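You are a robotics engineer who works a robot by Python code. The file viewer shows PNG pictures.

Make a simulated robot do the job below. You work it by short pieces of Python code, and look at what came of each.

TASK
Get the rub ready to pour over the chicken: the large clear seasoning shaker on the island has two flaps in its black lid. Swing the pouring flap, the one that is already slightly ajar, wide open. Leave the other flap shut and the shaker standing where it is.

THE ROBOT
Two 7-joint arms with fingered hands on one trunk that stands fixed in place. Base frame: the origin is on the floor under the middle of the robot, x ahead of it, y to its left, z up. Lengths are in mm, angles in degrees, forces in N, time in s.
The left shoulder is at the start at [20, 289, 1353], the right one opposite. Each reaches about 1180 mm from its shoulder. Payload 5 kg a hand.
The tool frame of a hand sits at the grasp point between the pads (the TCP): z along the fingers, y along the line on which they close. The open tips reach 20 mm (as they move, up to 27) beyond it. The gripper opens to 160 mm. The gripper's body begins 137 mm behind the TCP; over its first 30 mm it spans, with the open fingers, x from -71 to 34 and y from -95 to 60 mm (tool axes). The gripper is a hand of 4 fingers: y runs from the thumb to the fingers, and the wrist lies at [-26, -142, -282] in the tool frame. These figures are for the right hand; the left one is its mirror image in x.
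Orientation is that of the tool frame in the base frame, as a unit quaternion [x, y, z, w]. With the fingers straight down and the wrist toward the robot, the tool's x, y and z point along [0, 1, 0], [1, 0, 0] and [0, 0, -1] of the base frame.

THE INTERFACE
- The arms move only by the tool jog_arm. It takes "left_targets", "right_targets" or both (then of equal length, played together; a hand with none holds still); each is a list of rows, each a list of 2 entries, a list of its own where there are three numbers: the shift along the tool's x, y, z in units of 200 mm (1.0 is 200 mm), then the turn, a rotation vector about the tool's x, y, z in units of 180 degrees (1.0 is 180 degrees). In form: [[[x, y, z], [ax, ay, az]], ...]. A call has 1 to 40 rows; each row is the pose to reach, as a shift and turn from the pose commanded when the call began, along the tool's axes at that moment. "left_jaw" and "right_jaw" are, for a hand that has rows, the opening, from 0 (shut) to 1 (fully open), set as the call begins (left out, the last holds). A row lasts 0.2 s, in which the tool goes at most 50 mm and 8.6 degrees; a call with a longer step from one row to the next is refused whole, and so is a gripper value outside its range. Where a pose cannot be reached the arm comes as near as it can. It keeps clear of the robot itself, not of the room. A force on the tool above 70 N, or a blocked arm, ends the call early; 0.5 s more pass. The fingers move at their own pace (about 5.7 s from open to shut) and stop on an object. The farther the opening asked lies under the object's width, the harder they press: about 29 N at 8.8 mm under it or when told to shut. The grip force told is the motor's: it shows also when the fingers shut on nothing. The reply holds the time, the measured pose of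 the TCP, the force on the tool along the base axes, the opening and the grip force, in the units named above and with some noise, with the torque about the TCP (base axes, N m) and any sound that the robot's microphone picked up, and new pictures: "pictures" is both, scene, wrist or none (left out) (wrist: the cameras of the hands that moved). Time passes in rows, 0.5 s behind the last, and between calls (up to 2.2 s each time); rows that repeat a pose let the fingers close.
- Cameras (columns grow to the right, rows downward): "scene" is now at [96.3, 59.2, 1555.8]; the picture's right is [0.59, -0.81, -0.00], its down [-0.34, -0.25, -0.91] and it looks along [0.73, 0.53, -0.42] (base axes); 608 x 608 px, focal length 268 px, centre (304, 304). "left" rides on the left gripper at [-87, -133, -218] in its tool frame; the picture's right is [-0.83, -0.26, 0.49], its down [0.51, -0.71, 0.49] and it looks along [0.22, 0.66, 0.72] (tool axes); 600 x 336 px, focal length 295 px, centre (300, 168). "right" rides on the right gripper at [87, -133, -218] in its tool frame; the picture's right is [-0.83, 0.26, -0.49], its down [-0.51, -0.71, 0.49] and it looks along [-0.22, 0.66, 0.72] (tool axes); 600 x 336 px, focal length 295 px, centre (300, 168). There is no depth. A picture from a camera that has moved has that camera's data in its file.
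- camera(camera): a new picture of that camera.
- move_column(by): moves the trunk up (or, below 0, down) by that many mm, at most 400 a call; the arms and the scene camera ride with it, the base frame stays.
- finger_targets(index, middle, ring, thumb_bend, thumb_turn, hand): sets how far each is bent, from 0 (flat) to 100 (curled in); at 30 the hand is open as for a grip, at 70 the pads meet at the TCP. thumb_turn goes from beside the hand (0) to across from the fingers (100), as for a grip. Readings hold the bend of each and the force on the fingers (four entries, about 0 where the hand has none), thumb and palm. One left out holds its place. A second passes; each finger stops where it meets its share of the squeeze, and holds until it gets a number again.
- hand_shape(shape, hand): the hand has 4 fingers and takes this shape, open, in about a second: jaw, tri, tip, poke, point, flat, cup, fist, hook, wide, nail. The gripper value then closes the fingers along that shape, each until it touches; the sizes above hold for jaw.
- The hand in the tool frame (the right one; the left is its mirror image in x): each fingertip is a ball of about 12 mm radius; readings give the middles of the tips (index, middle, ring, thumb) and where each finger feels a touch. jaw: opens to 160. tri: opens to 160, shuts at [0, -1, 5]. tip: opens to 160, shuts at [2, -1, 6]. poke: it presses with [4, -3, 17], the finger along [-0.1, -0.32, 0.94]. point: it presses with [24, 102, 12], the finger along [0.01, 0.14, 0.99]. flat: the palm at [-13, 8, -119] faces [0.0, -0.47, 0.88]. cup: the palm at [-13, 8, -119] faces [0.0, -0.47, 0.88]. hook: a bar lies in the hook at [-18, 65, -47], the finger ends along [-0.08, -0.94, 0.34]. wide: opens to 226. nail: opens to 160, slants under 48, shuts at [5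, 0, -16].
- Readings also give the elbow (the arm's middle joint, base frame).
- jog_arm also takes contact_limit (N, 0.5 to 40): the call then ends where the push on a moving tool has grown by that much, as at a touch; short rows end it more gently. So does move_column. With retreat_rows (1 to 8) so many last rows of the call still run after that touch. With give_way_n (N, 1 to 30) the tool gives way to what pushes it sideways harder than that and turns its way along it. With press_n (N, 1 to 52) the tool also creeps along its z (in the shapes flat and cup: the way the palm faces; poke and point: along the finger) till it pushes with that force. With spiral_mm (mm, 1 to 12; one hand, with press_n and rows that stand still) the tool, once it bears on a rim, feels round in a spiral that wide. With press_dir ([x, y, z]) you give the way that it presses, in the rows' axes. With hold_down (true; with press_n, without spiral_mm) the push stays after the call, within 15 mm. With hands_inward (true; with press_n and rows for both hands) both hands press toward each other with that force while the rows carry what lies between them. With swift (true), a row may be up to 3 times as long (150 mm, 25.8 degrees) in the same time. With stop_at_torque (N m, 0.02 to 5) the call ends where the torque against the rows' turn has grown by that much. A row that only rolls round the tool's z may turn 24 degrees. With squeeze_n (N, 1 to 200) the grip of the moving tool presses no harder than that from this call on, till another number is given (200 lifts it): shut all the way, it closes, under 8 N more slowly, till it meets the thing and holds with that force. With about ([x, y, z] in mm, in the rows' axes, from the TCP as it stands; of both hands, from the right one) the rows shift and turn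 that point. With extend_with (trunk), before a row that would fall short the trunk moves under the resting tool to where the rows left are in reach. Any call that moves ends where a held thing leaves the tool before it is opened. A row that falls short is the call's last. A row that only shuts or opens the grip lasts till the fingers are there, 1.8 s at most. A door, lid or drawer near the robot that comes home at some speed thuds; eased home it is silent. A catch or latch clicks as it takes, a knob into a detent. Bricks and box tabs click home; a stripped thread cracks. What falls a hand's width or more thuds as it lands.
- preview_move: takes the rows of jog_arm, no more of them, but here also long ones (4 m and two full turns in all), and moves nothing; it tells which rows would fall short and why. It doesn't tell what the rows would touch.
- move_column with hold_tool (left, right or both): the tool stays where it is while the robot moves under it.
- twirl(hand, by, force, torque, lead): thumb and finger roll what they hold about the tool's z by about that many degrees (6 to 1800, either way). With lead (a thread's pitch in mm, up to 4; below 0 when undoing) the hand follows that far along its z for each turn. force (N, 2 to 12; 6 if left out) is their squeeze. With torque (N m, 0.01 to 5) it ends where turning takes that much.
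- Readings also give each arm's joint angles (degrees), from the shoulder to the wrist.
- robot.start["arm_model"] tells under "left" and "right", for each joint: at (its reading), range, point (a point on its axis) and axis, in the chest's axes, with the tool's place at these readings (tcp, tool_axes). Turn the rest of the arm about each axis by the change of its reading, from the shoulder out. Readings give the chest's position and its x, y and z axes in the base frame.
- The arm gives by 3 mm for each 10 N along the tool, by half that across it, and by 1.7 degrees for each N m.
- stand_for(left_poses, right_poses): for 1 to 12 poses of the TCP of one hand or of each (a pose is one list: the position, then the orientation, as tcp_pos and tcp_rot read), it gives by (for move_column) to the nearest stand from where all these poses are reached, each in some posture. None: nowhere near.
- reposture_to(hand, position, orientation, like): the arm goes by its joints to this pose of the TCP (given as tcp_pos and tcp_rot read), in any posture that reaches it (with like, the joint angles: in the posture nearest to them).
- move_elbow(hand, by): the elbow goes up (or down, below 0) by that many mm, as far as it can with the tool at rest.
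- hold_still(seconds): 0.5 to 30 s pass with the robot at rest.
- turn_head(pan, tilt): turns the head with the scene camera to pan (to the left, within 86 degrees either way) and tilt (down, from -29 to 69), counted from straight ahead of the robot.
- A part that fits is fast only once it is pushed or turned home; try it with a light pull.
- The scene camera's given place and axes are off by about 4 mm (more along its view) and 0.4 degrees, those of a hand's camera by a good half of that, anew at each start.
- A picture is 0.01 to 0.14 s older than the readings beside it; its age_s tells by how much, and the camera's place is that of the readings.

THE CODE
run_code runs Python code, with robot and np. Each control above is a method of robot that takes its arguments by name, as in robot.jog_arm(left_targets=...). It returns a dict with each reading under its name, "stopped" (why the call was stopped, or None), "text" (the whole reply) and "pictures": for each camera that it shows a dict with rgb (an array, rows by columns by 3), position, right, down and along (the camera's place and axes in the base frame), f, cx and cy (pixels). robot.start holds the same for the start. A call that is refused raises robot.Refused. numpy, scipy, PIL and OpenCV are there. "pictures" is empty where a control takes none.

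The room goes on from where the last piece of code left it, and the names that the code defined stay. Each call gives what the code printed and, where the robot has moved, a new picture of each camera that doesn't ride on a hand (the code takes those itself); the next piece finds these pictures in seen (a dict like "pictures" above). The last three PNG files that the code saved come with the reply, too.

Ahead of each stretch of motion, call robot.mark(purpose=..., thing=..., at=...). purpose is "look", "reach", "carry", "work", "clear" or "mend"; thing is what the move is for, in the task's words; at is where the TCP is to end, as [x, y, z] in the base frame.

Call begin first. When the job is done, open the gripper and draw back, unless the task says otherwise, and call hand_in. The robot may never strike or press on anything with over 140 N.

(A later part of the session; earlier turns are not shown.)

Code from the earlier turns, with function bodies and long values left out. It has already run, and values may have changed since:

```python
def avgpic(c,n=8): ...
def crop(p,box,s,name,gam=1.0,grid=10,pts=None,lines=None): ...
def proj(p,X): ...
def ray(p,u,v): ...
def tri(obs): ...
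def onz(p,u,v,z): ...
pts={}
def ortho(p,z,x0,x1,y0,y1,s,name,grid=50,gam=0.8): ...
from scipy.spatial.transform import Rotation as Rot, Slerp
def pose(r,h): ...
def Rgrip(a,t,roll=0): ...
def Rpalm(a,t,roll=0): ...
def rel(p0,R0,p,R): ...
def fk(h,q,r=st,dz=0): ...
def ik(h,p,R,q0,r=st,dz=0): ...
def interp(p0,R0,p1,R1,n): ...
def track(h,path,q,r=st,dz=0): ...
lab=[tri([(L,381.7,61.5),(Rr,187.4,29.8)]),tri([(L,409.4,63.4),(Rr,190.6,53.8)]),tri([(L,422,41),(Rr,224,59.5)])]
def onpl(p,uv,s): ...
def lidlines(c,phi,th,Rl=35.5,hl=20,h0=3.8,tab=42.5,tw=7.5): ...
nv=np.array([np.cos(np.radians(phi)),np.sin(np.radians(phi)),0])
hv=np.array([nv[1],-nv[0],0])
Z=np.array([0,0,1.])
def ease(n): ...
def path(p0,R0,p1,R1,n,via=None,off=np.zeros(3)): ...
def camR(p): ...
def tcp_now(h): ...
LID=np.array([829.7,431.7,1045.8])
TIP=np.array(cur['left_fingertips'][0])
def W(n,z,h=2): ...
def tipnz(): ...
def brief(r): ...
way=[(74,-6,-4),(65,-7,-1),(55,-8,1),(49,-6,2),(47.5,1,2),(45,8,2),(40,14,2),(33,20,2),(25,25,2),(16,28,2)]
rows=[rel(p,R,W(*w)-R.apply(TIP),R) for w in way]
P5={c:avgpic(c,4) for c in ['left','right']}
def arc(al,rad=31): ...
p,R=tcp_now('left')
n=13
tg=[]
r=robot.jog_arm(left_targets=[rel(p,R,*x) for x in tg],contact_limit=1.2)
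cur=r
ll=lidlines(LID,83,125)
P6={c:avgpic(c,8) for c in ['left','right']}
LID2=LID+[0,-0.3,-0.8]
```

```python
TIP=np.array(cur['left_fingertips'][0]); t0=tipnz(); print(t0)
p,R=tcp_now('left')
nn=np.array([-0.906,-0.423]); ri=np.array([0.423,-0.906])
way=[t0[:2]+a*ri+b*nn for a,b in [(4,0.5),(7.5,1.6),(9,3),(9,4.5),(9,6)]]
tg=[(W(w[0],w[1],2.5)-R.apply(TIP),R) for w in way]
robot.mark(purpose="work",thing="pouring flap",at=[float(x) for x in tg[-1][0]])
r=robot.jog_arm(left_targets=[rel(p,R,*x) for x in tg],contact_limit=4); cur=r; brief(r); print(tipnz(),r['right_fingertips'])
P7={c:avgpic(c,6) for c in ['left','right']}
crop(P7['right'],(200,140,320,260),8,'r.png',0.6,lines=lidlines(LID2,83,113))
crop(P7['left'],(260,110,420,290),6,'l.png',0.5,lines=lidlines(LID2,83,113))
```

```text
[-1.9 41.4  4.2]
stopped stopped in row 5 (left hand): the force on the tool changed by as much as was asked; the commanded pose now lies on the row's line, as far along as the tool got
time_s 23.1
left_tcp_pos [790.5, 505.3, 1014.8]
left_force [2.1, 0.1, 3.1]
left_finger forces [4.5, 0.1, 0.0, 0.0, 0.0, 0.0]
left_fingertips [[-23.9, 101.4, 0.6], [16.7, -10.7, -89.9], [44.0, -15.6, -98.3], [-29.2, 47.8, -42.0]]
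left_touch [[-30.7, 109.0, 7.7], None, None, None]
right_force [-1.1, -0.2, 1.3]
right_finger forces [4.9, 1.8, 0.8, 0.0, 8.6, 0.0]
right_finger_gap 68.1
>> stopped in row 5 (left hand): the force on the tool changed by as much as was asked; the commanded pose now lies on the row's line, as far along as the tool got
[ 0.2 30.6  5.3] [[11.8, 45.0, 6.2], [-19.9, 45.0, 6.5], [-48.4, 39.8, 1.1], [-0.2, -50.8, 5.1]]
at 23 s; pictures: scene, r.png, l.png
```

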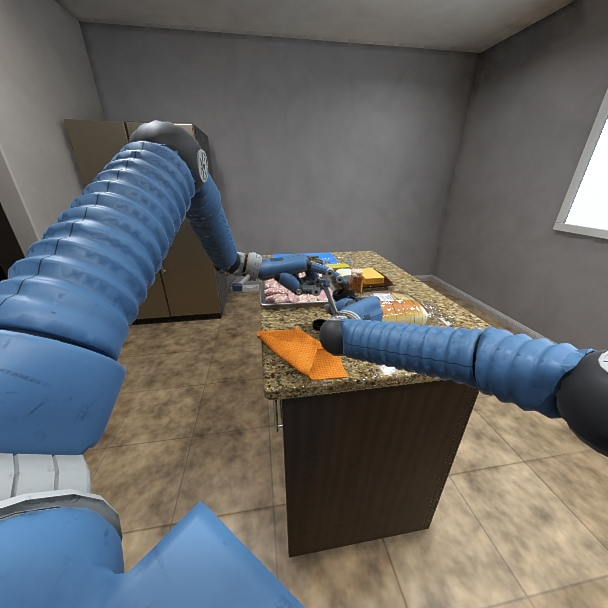

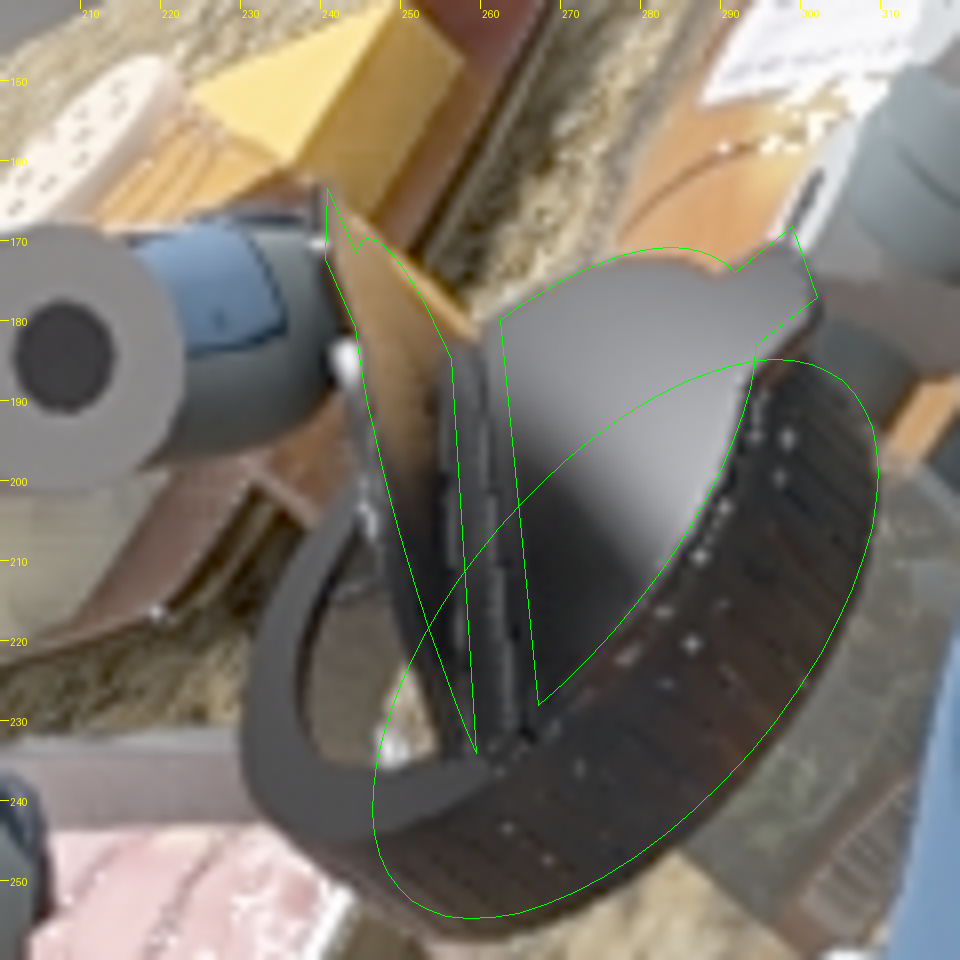

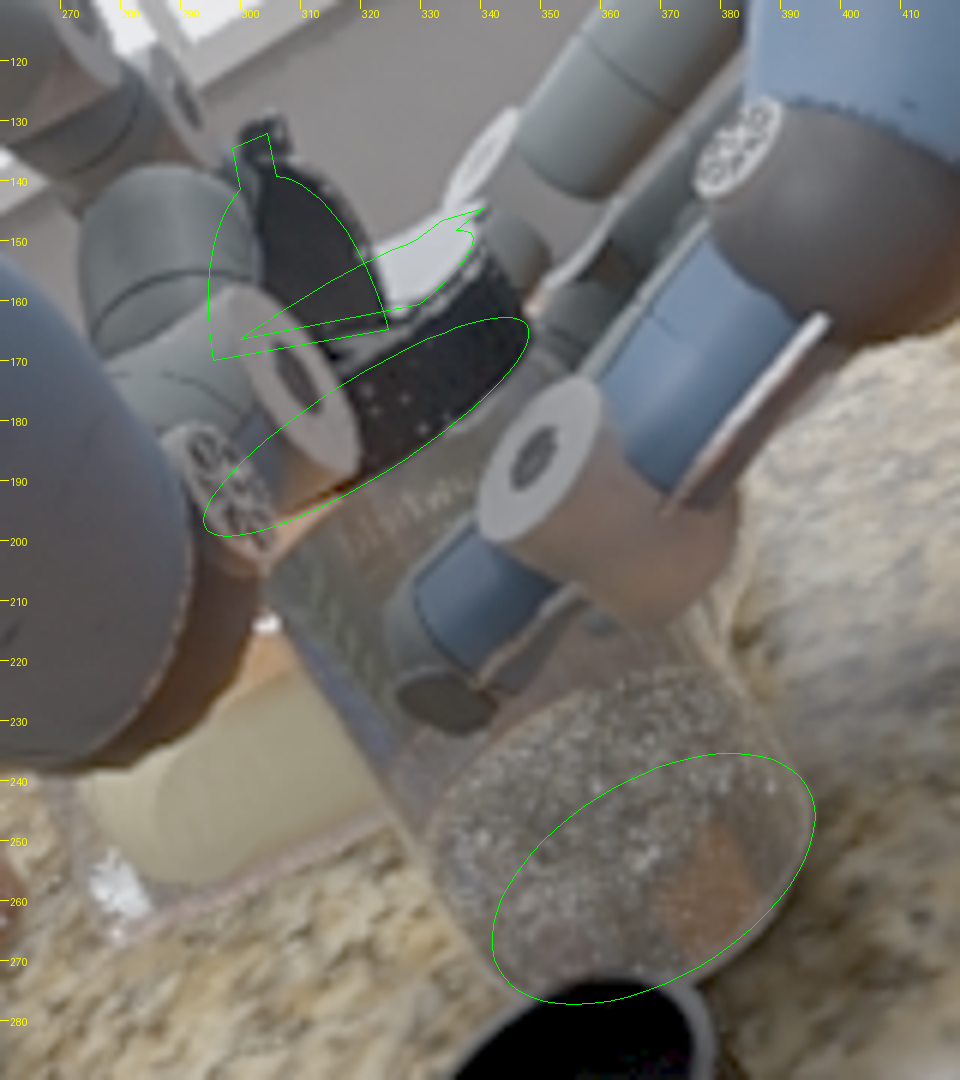

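```python
p,R=tcp_now('left')
pE=p+nv*95+Z*65-hv*60
robot.mark(purpose="clear",thing="pouring flap",at=[float(x) for x in pE])
r=robot.jog_arm(left_targets=[rel(p,R,*x) for x in path(p,R,pE,R,8,via=p+nv*55+Z*30-hv*8)]); cur=r; brief(r)
P8={c:avgpic(c,4) for c in ['left','right']}
crop(P8['right'],(200,140,320,260),8,'r.png',0.6,lines=lidlines(LID2,83,113))
crop(P8['left'],(260,110,440,290),6,'l.png',0.5,lines=lidlines(LID2,83,113))
```

```text
stopped None
time_s 25.2
left_tcp_pos [744.2, 607.3, 1079.3]
left_force [-0.4, 0.1, 0.6]
left_finger forces [0.1, 0.0, 0.1, 0.0, 0.0, 0.1]
left_fingertips [[-23.3, 99.6, -0.3], [16.7, -10.7, -89.9], [44.0, -15.6, -98.3], [-29.2, 47.8, -42.0]]
right_force [0.1, -0.1, 0.5]
right_finger forces [4.3, 2.0, 1.2, 0.0, 7.3, 0.0]
right_finger_gap 67.1
at 25 s; pictures: scene, r.png, l.png
```

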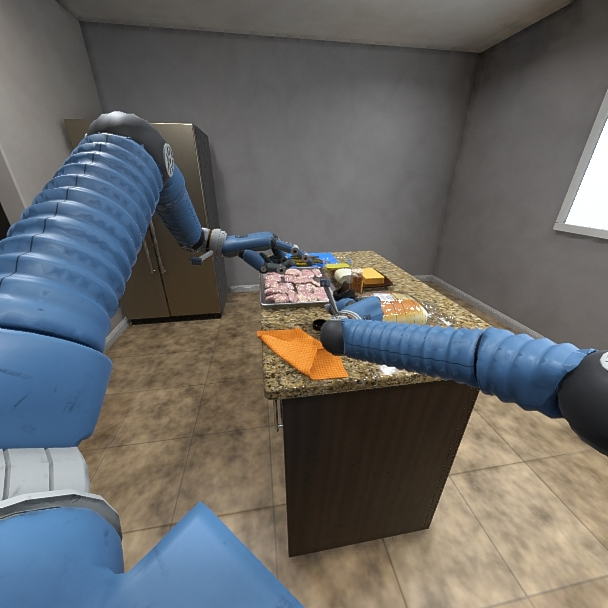

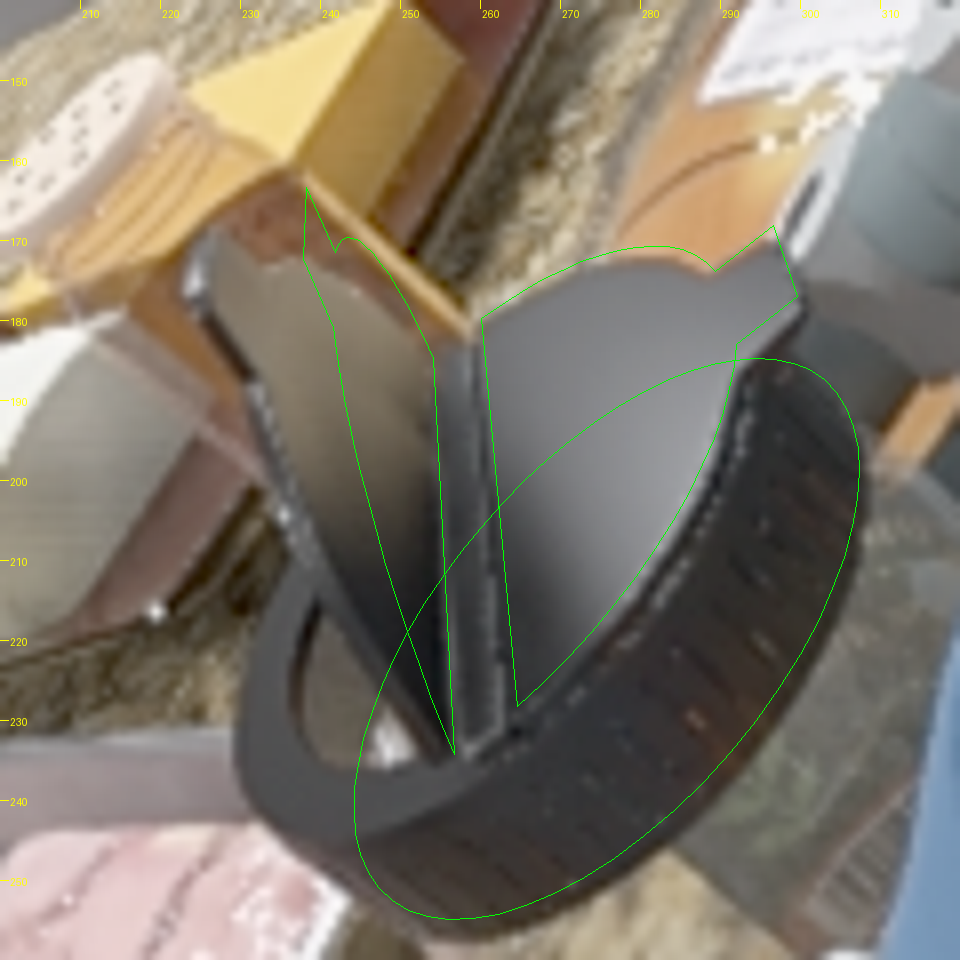

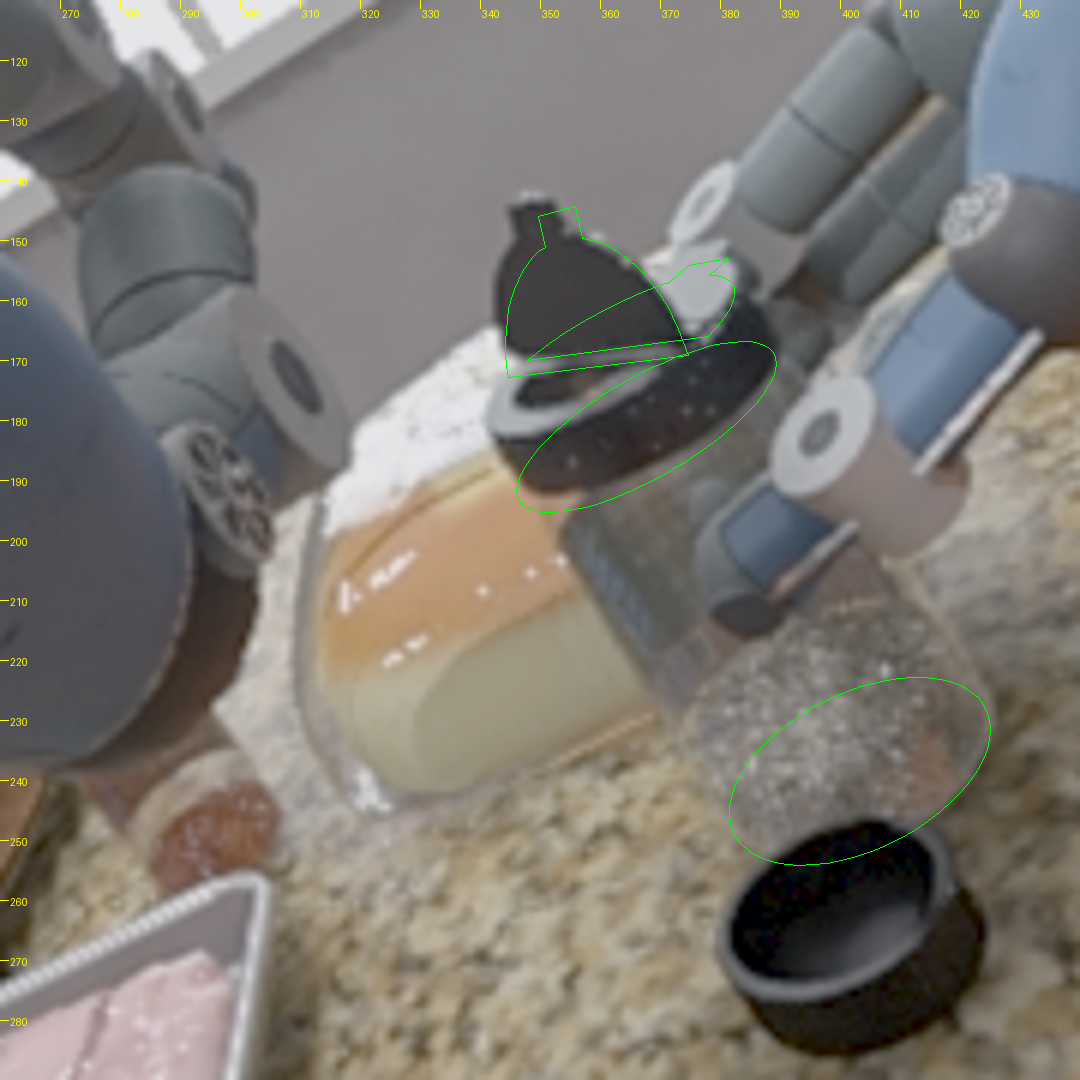

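```python
Pa=avgpic('right',4)
r=robot.hold_still(seconds=2); cur=r; brief(r)
Pb=avgpic('right',4)
crop(Pa,(200,140,320,260),8,'a.png',0.6,lines=lidlines(LID2,83,96))
crop(Pb,(200,140,320,260),8,'b.png',0.6,lines=lidlines(LID2,83,96))
```

```text
stopped None
time_s 27.2
left_tcp_pos [744.2, 607.2, 1079.1]
left_force [0.7, -0.3, 0.2]
left_finger forces [0.0, 0.1, 0.1, 0.1, 0.0, 0.0]
left_fingertips [[-23.3, 99.6, -0.3], [16.7, -10.7, -89.9], [44.0, -15.6, -98.3], [-29.2, 47.8, -42.0]]
right_force [0.1, 0.7, 0.6]
right_finger forces [4.1, 1.9, 1.2, 0.0, 7.4, 0.1]
right_finger_gap 67.1
at 27 s; pictures: scene, a.png, b.png
```

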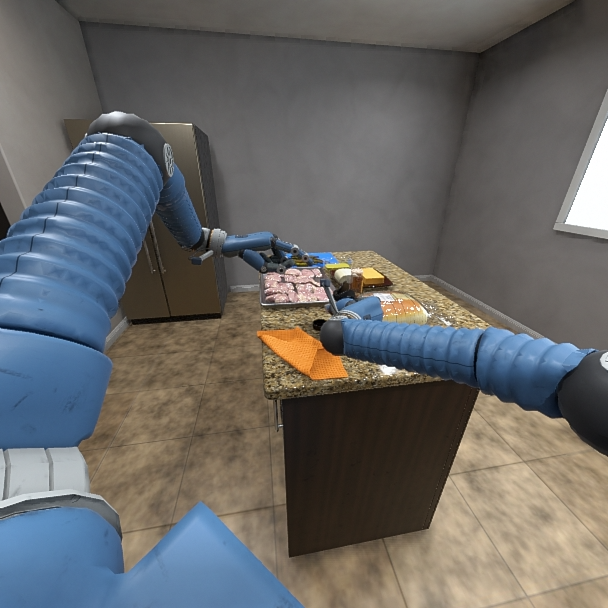

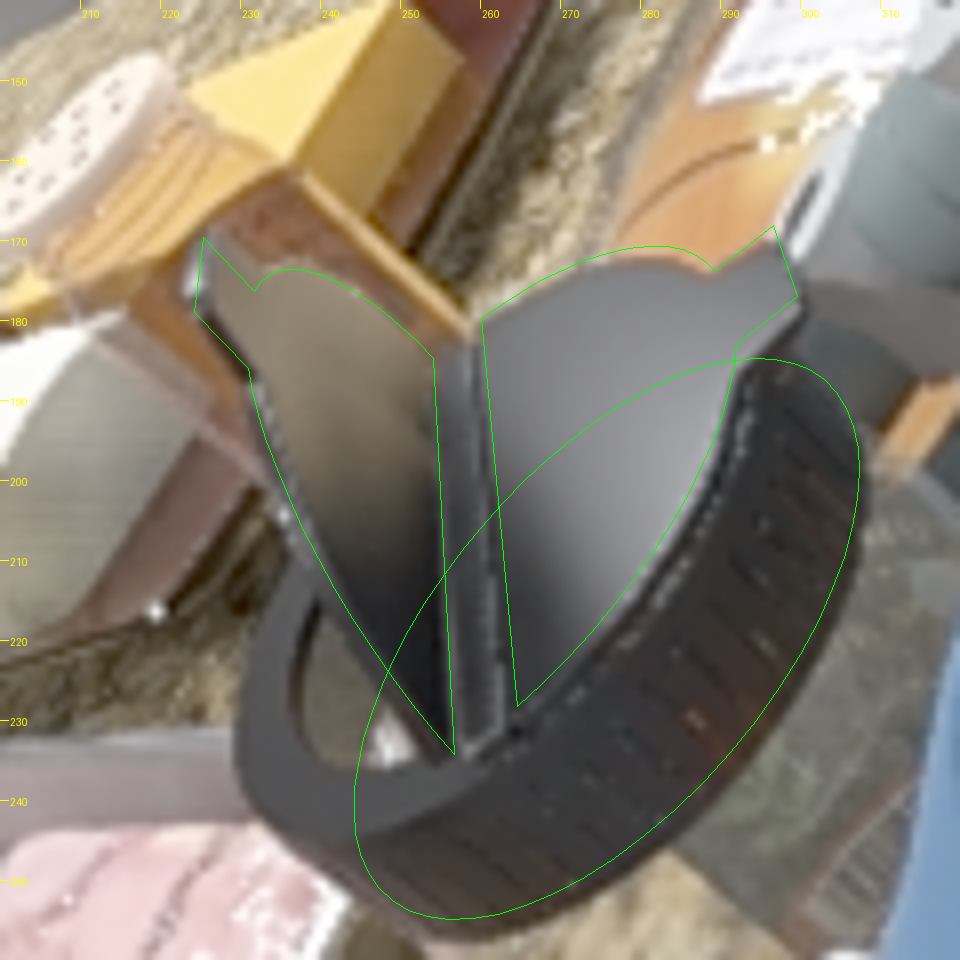

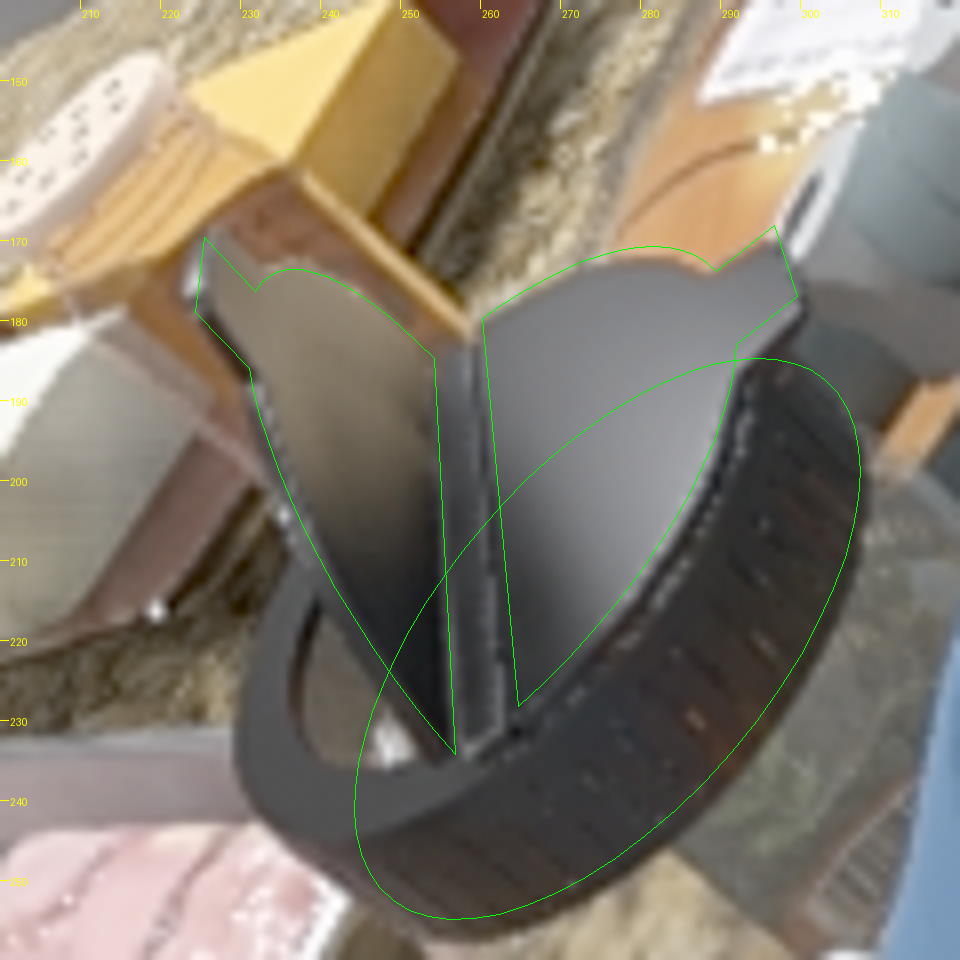

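```python
TIP=np.array(cur['left_fingertips'][0]); p,R=tcp_now('left')
pA=W(19,31,2)-R.apply(TIP)
tg=path(p,R,pA,R,7,via=pA+nv*40+Z*10)+[(W(n,z,2)-R.apply(TIP),R) for n,z in [(15,31),(11.5,31.3),(8.5,31.5),(6,31.7),(4,31.8),(2.6,31.8)]]
robot.mark(purpose="mend",thing="pouring flap",at=[float(x) for x in tg[-1][0]])
r=robot.jog_arm(left_targets=[rel(p,R,*x) for x in tg]); cur=r; brief(r); print(tipnz())
P9={c:avgpic(c,4) for c in ['right']}
crop(P9['right'],(200,140,320,260),8,'r.png',0.6,lines=lidlines(LID2,83,113))
```

```text
stopped None
time_s 30.2
left_tcp_pos [786.8, 508.6, 1015.7]
left_force [0.0, 0.6, 0.2]
left_finger forces [0.5, 0.0, 0.1, 0.0, 0.0, 0.0]
left_fingertips [[-22.7, 100.1, 0.3], [16.7, -10.7, -89.9], [44.0, -15.6, -98.3], [-29.2, 47.8, -42.0]]
left_touch [[-33.1, 109.2, 10.6], None, None, None]
right_force [-0.6, -0.7, -0.5]
right_finger forces [4.6, 2.1, 1.0, 0.1, 7.3, 0.0]
right_finger_gap 67.1
[ 3.5 30.4  2.1]
at 30 s; pictures: scene, r.png
```

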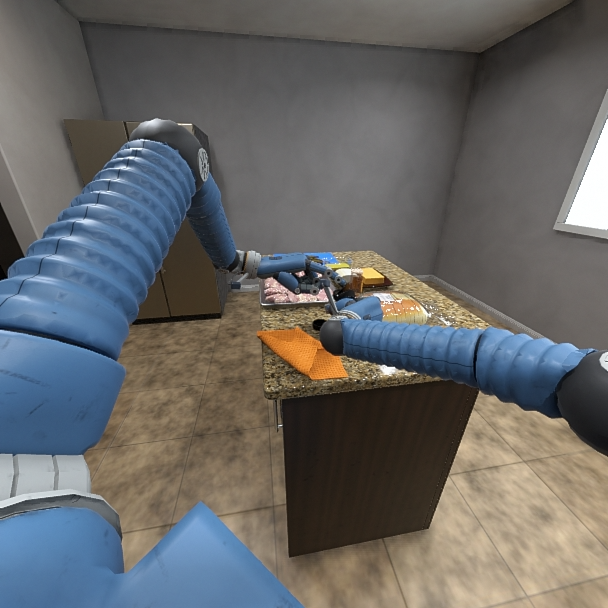

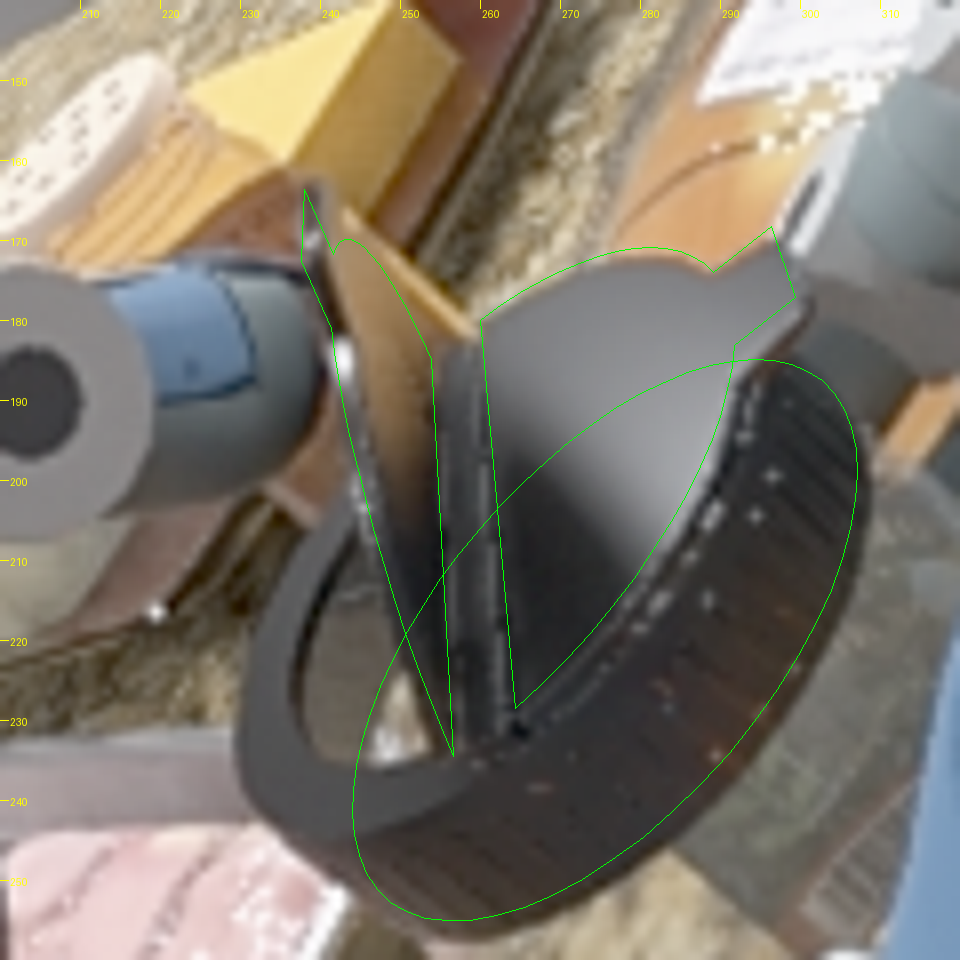

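```python
p,R=tcp_now('left')
offs=[(0.6,0.1,0),(1.5,0.3,0),(3,0.5,0),(6,1,0),(12,2,0),(23,5,-2),(40,14,-10),(60,29,-25),(78,46,-42),(90,59,-55),(95,65,-60)]
tg=[(p+nv*a+Z*b+hv*c,R) for a,b,c in offs]
robot.mark(purpose="clear",thing="pouring flap",at=[float(x) for x in tg[-1][0]])
r=robot.jog_arm(left_targets=[rel(p,R,*x) for x in tg]); cur=r; brief(r)
P10={c:avgpic(c,4) for c in ['right']}
crop(P10['right'],(200,140,320,260),8,'r.png',0.6,lines=lidlines(LID2,83,113))
```

```text
stopped None
time_s 32.8
left_tcp_pos [740.3, 610.3, 1081.3]
left_force [1.3, -0.2, -0.6]
left_finger forces [0.1, 0.0, 0.0, 0.2, 0.1, 0.1]
left_fingertips [[-22.7, 100.1, 0.3], [16.7, -10.7, -89.9], [44.0, -15.6, -98.3], [-29.2, 47.8, -42.0]]
right_force [0.0, -0.5, -0.4]
right_finger forces [4.2, 2.1, 1.1, 0.0, 7.4, 0.0]
right_finger_gap 67.1
at 33 s; pictures: scene, r.png
```

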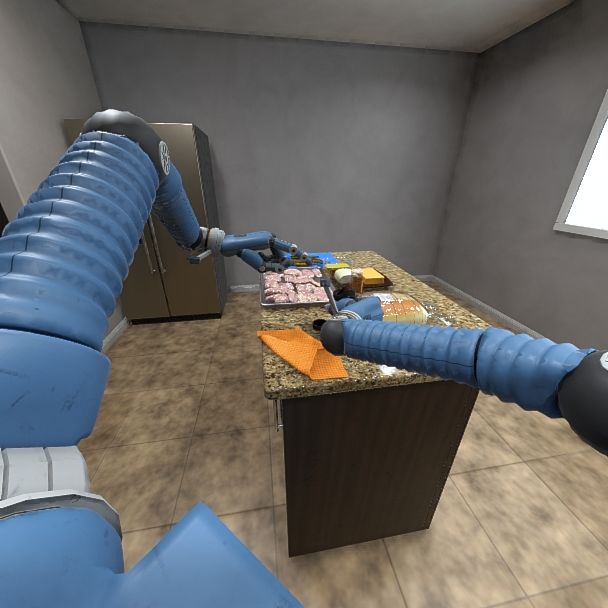

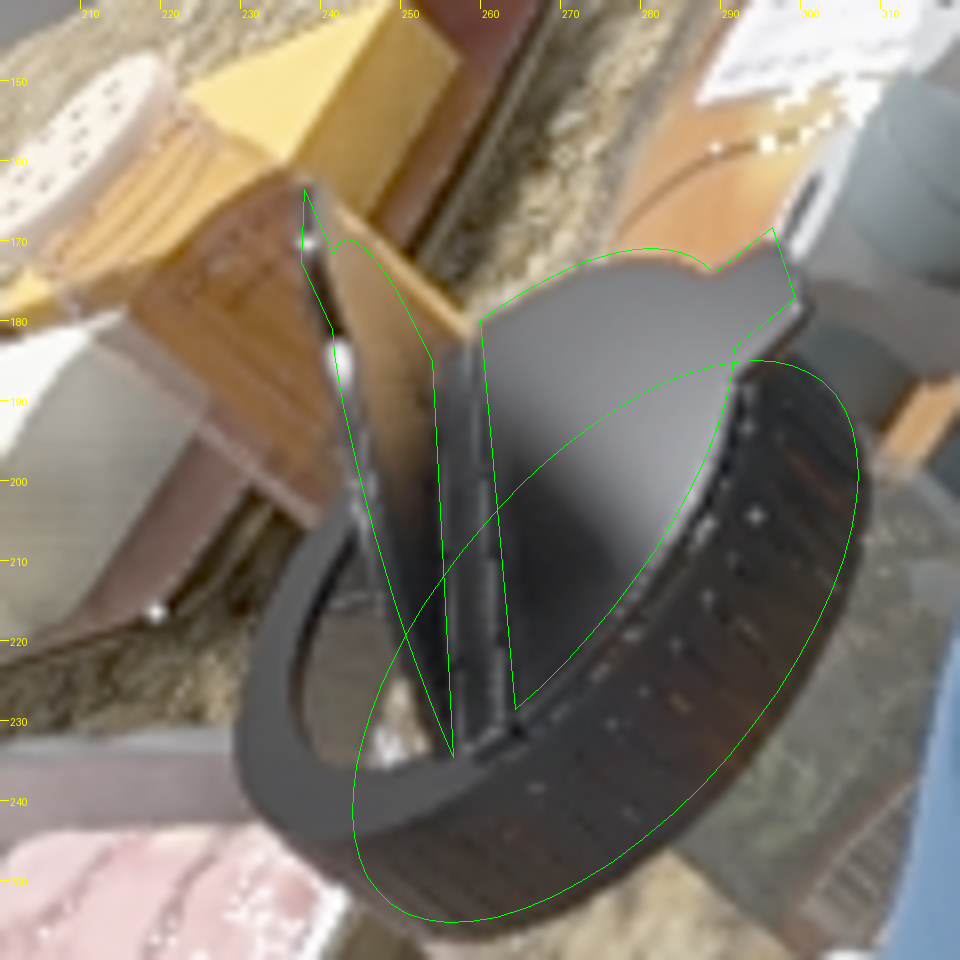

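```python
p,R=tcp_now('right'); pE=p-R.apply([0,0,150])+Z*10
robot.mark(purpose="clear",thing="seasoning shaker",at=[float(x) for x in pE])
r=robot.jog_arm(right_targets=[[[0,0,0],[0,0,0]]],right_jaw=0.6); cur=r; brief(r); print(r['right_fingertips'])
if r['right_finger_gap']>90 and max(r['right_finger forces'])<0.5:
    r=robot.jog_arm(right_targets=[rel(p,R,*x) for x in path(p,R,pE,R,10,via=p-R.apply([0,0,80]))]); cur=r; brief(r); print(r['right_tcp_pos'])
P11={c:avgpic(c,4) for c in ['left','right']}
ll=lidlines(np.array([831.5,430.3,1045.5]),83,114)
crop(P11['right'],(130,170,330,336),5,'r.png',0.7,lines=ll)
crop(P11['left'],(280,110,460,290),6,'l.png',0.6,lines=ll)
crop(P11['right'],(0,0,600,336),2,'r2.png',grid=50,pts=[x[0] for x in lab]+[pts['cap'][0],[860.7,360.1,914.2],[1057.2,494.2,1050.6]])
```

```text
stopped None
time_s 34.2
left_tcp_pos [739.9, 610.7, 1081.0]
left_force [-0.2, 1.3, 0.4]
left_finger forces [0.1, 0.1, 0.0, 0.1, 0.1, 0.1]
left_fingertips [[-22.7, 100.1, 0.3], [16.7, -10.7, -89.9], [44.0, -15.6, -98.3], [-29.2, 47.8, -42.0]]
right_force [-0.5, -0.1, -0.2]
right_finger forces [0.1, 0.0, 0.1, 0.0, 0.0, 0.0]
right_finger_gap 93.6
[[9.6, 59.8, 7.4], [-19.5, 60.0, 6.3], [-47.8, 60.9, 0.3], [0.0, -61.6, 5.1]]
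stopped None
time_s 36.7
left_tcp_pos [740.0, 610.4, 1081.1]
left_force [-0.6, -0.9, -0.5]
left_finger forces [0.0, 0.0, 0.0, 0.0, 0.0, 0.0]
left_fingertips [[-22.7, 100.1, 0.3], [16.7, -10.7, -89.9], [44.0, -15.6, -98.3], [-29.2, 47.8, -42.0]]
right_force [-1.0, -0.5, -0.2]
right_finger forces [0.0, 0.0, 0.0, 0.0, 0.0, 0.0]
right_finger_gap 93.6
[740.4, 312.5, 1058.8]
at 37 s; pictures: scene, r.png, l.png, r2.png
```

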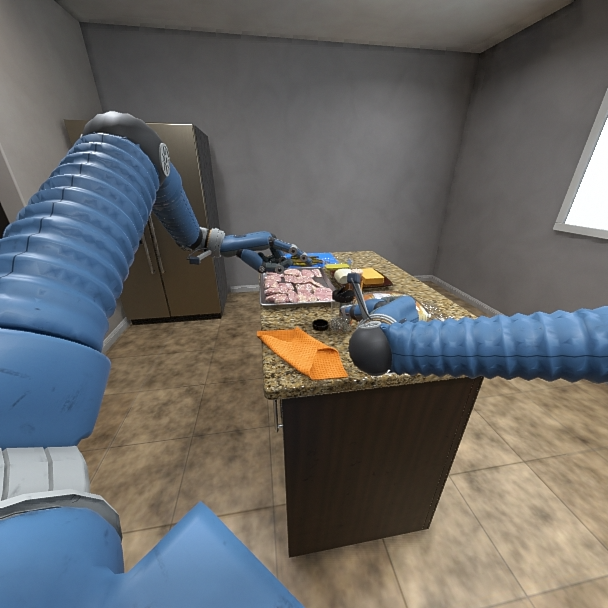

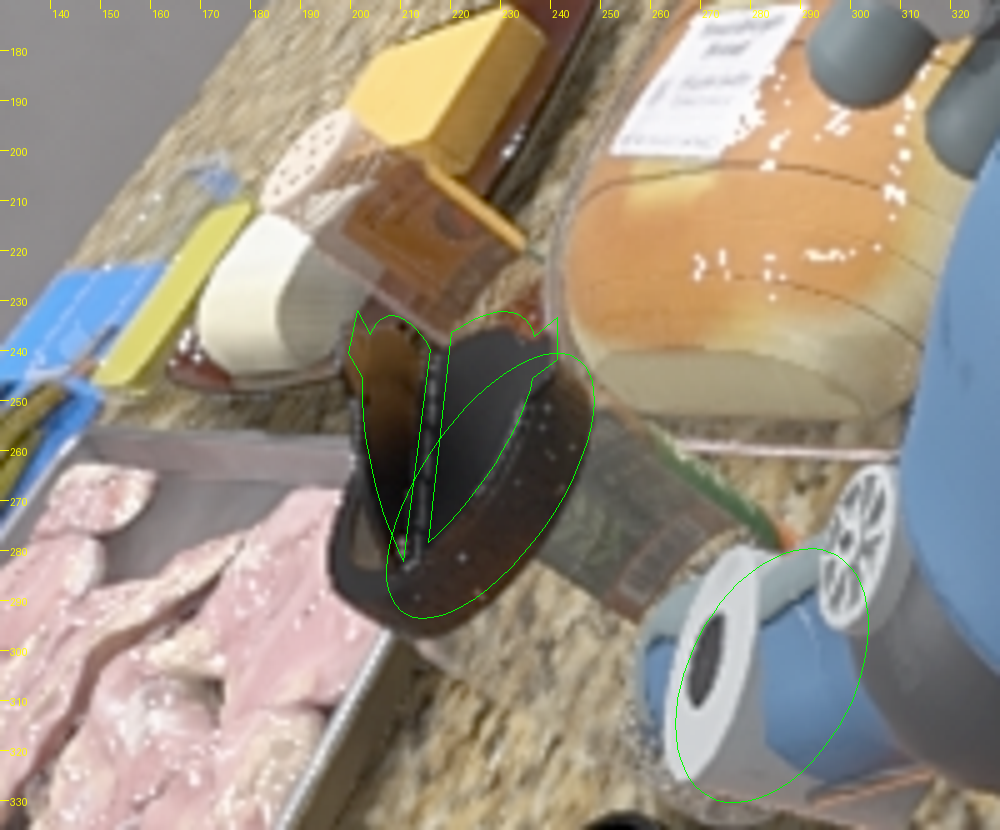

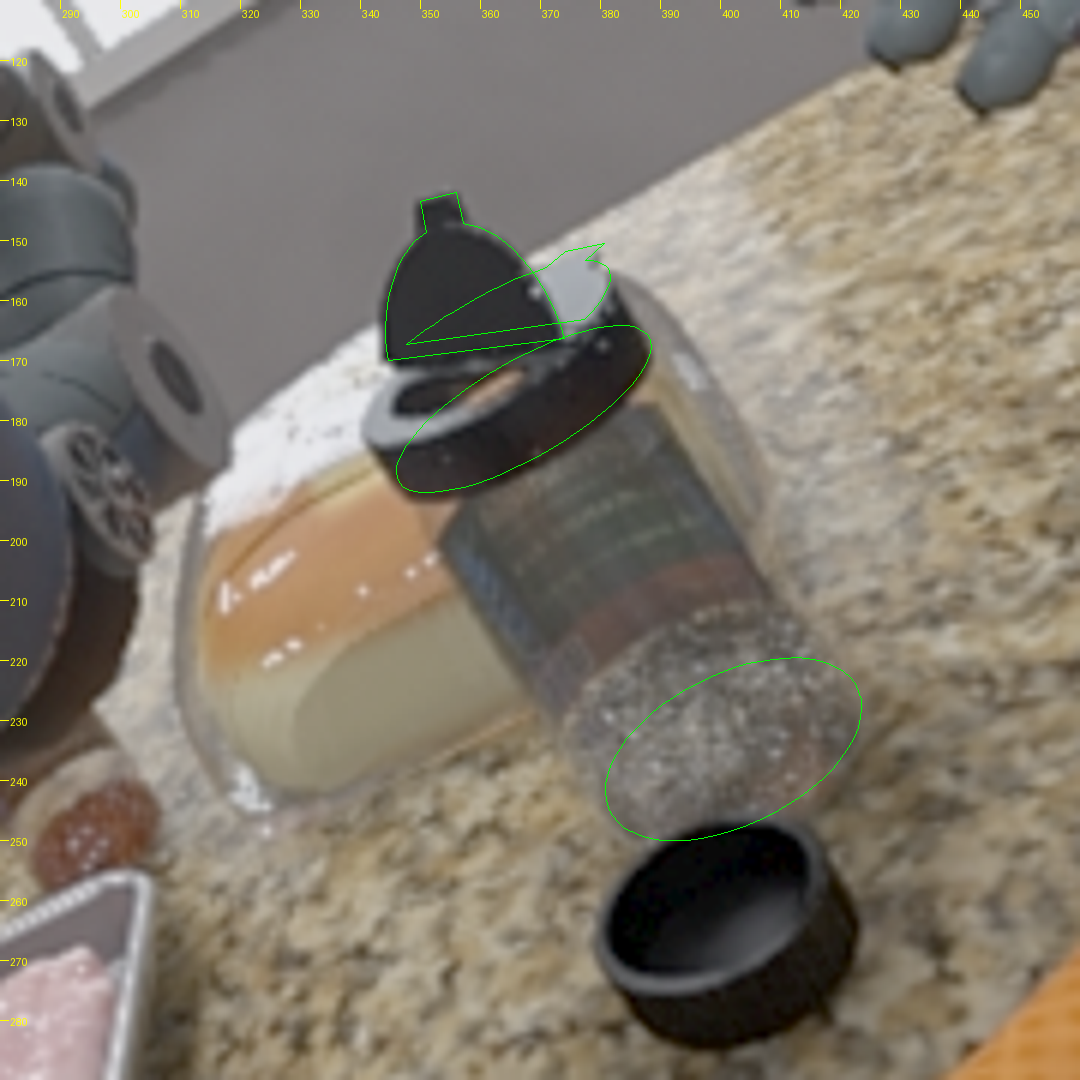

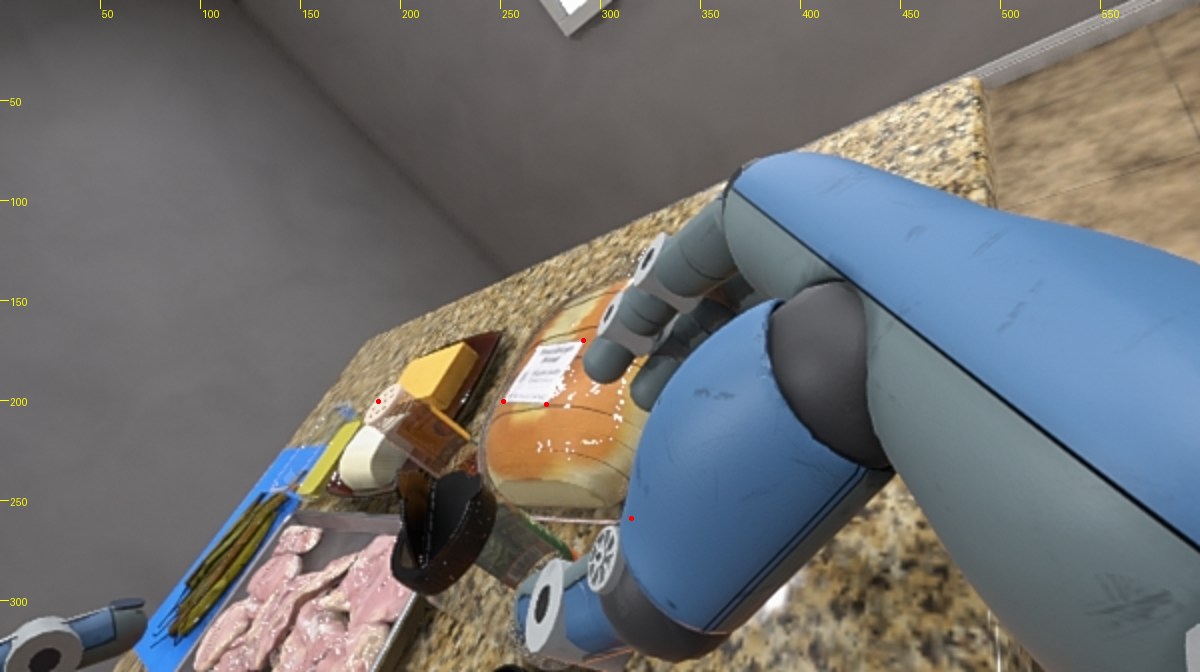

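Request:
hand_in()

```text
Handed in.
```

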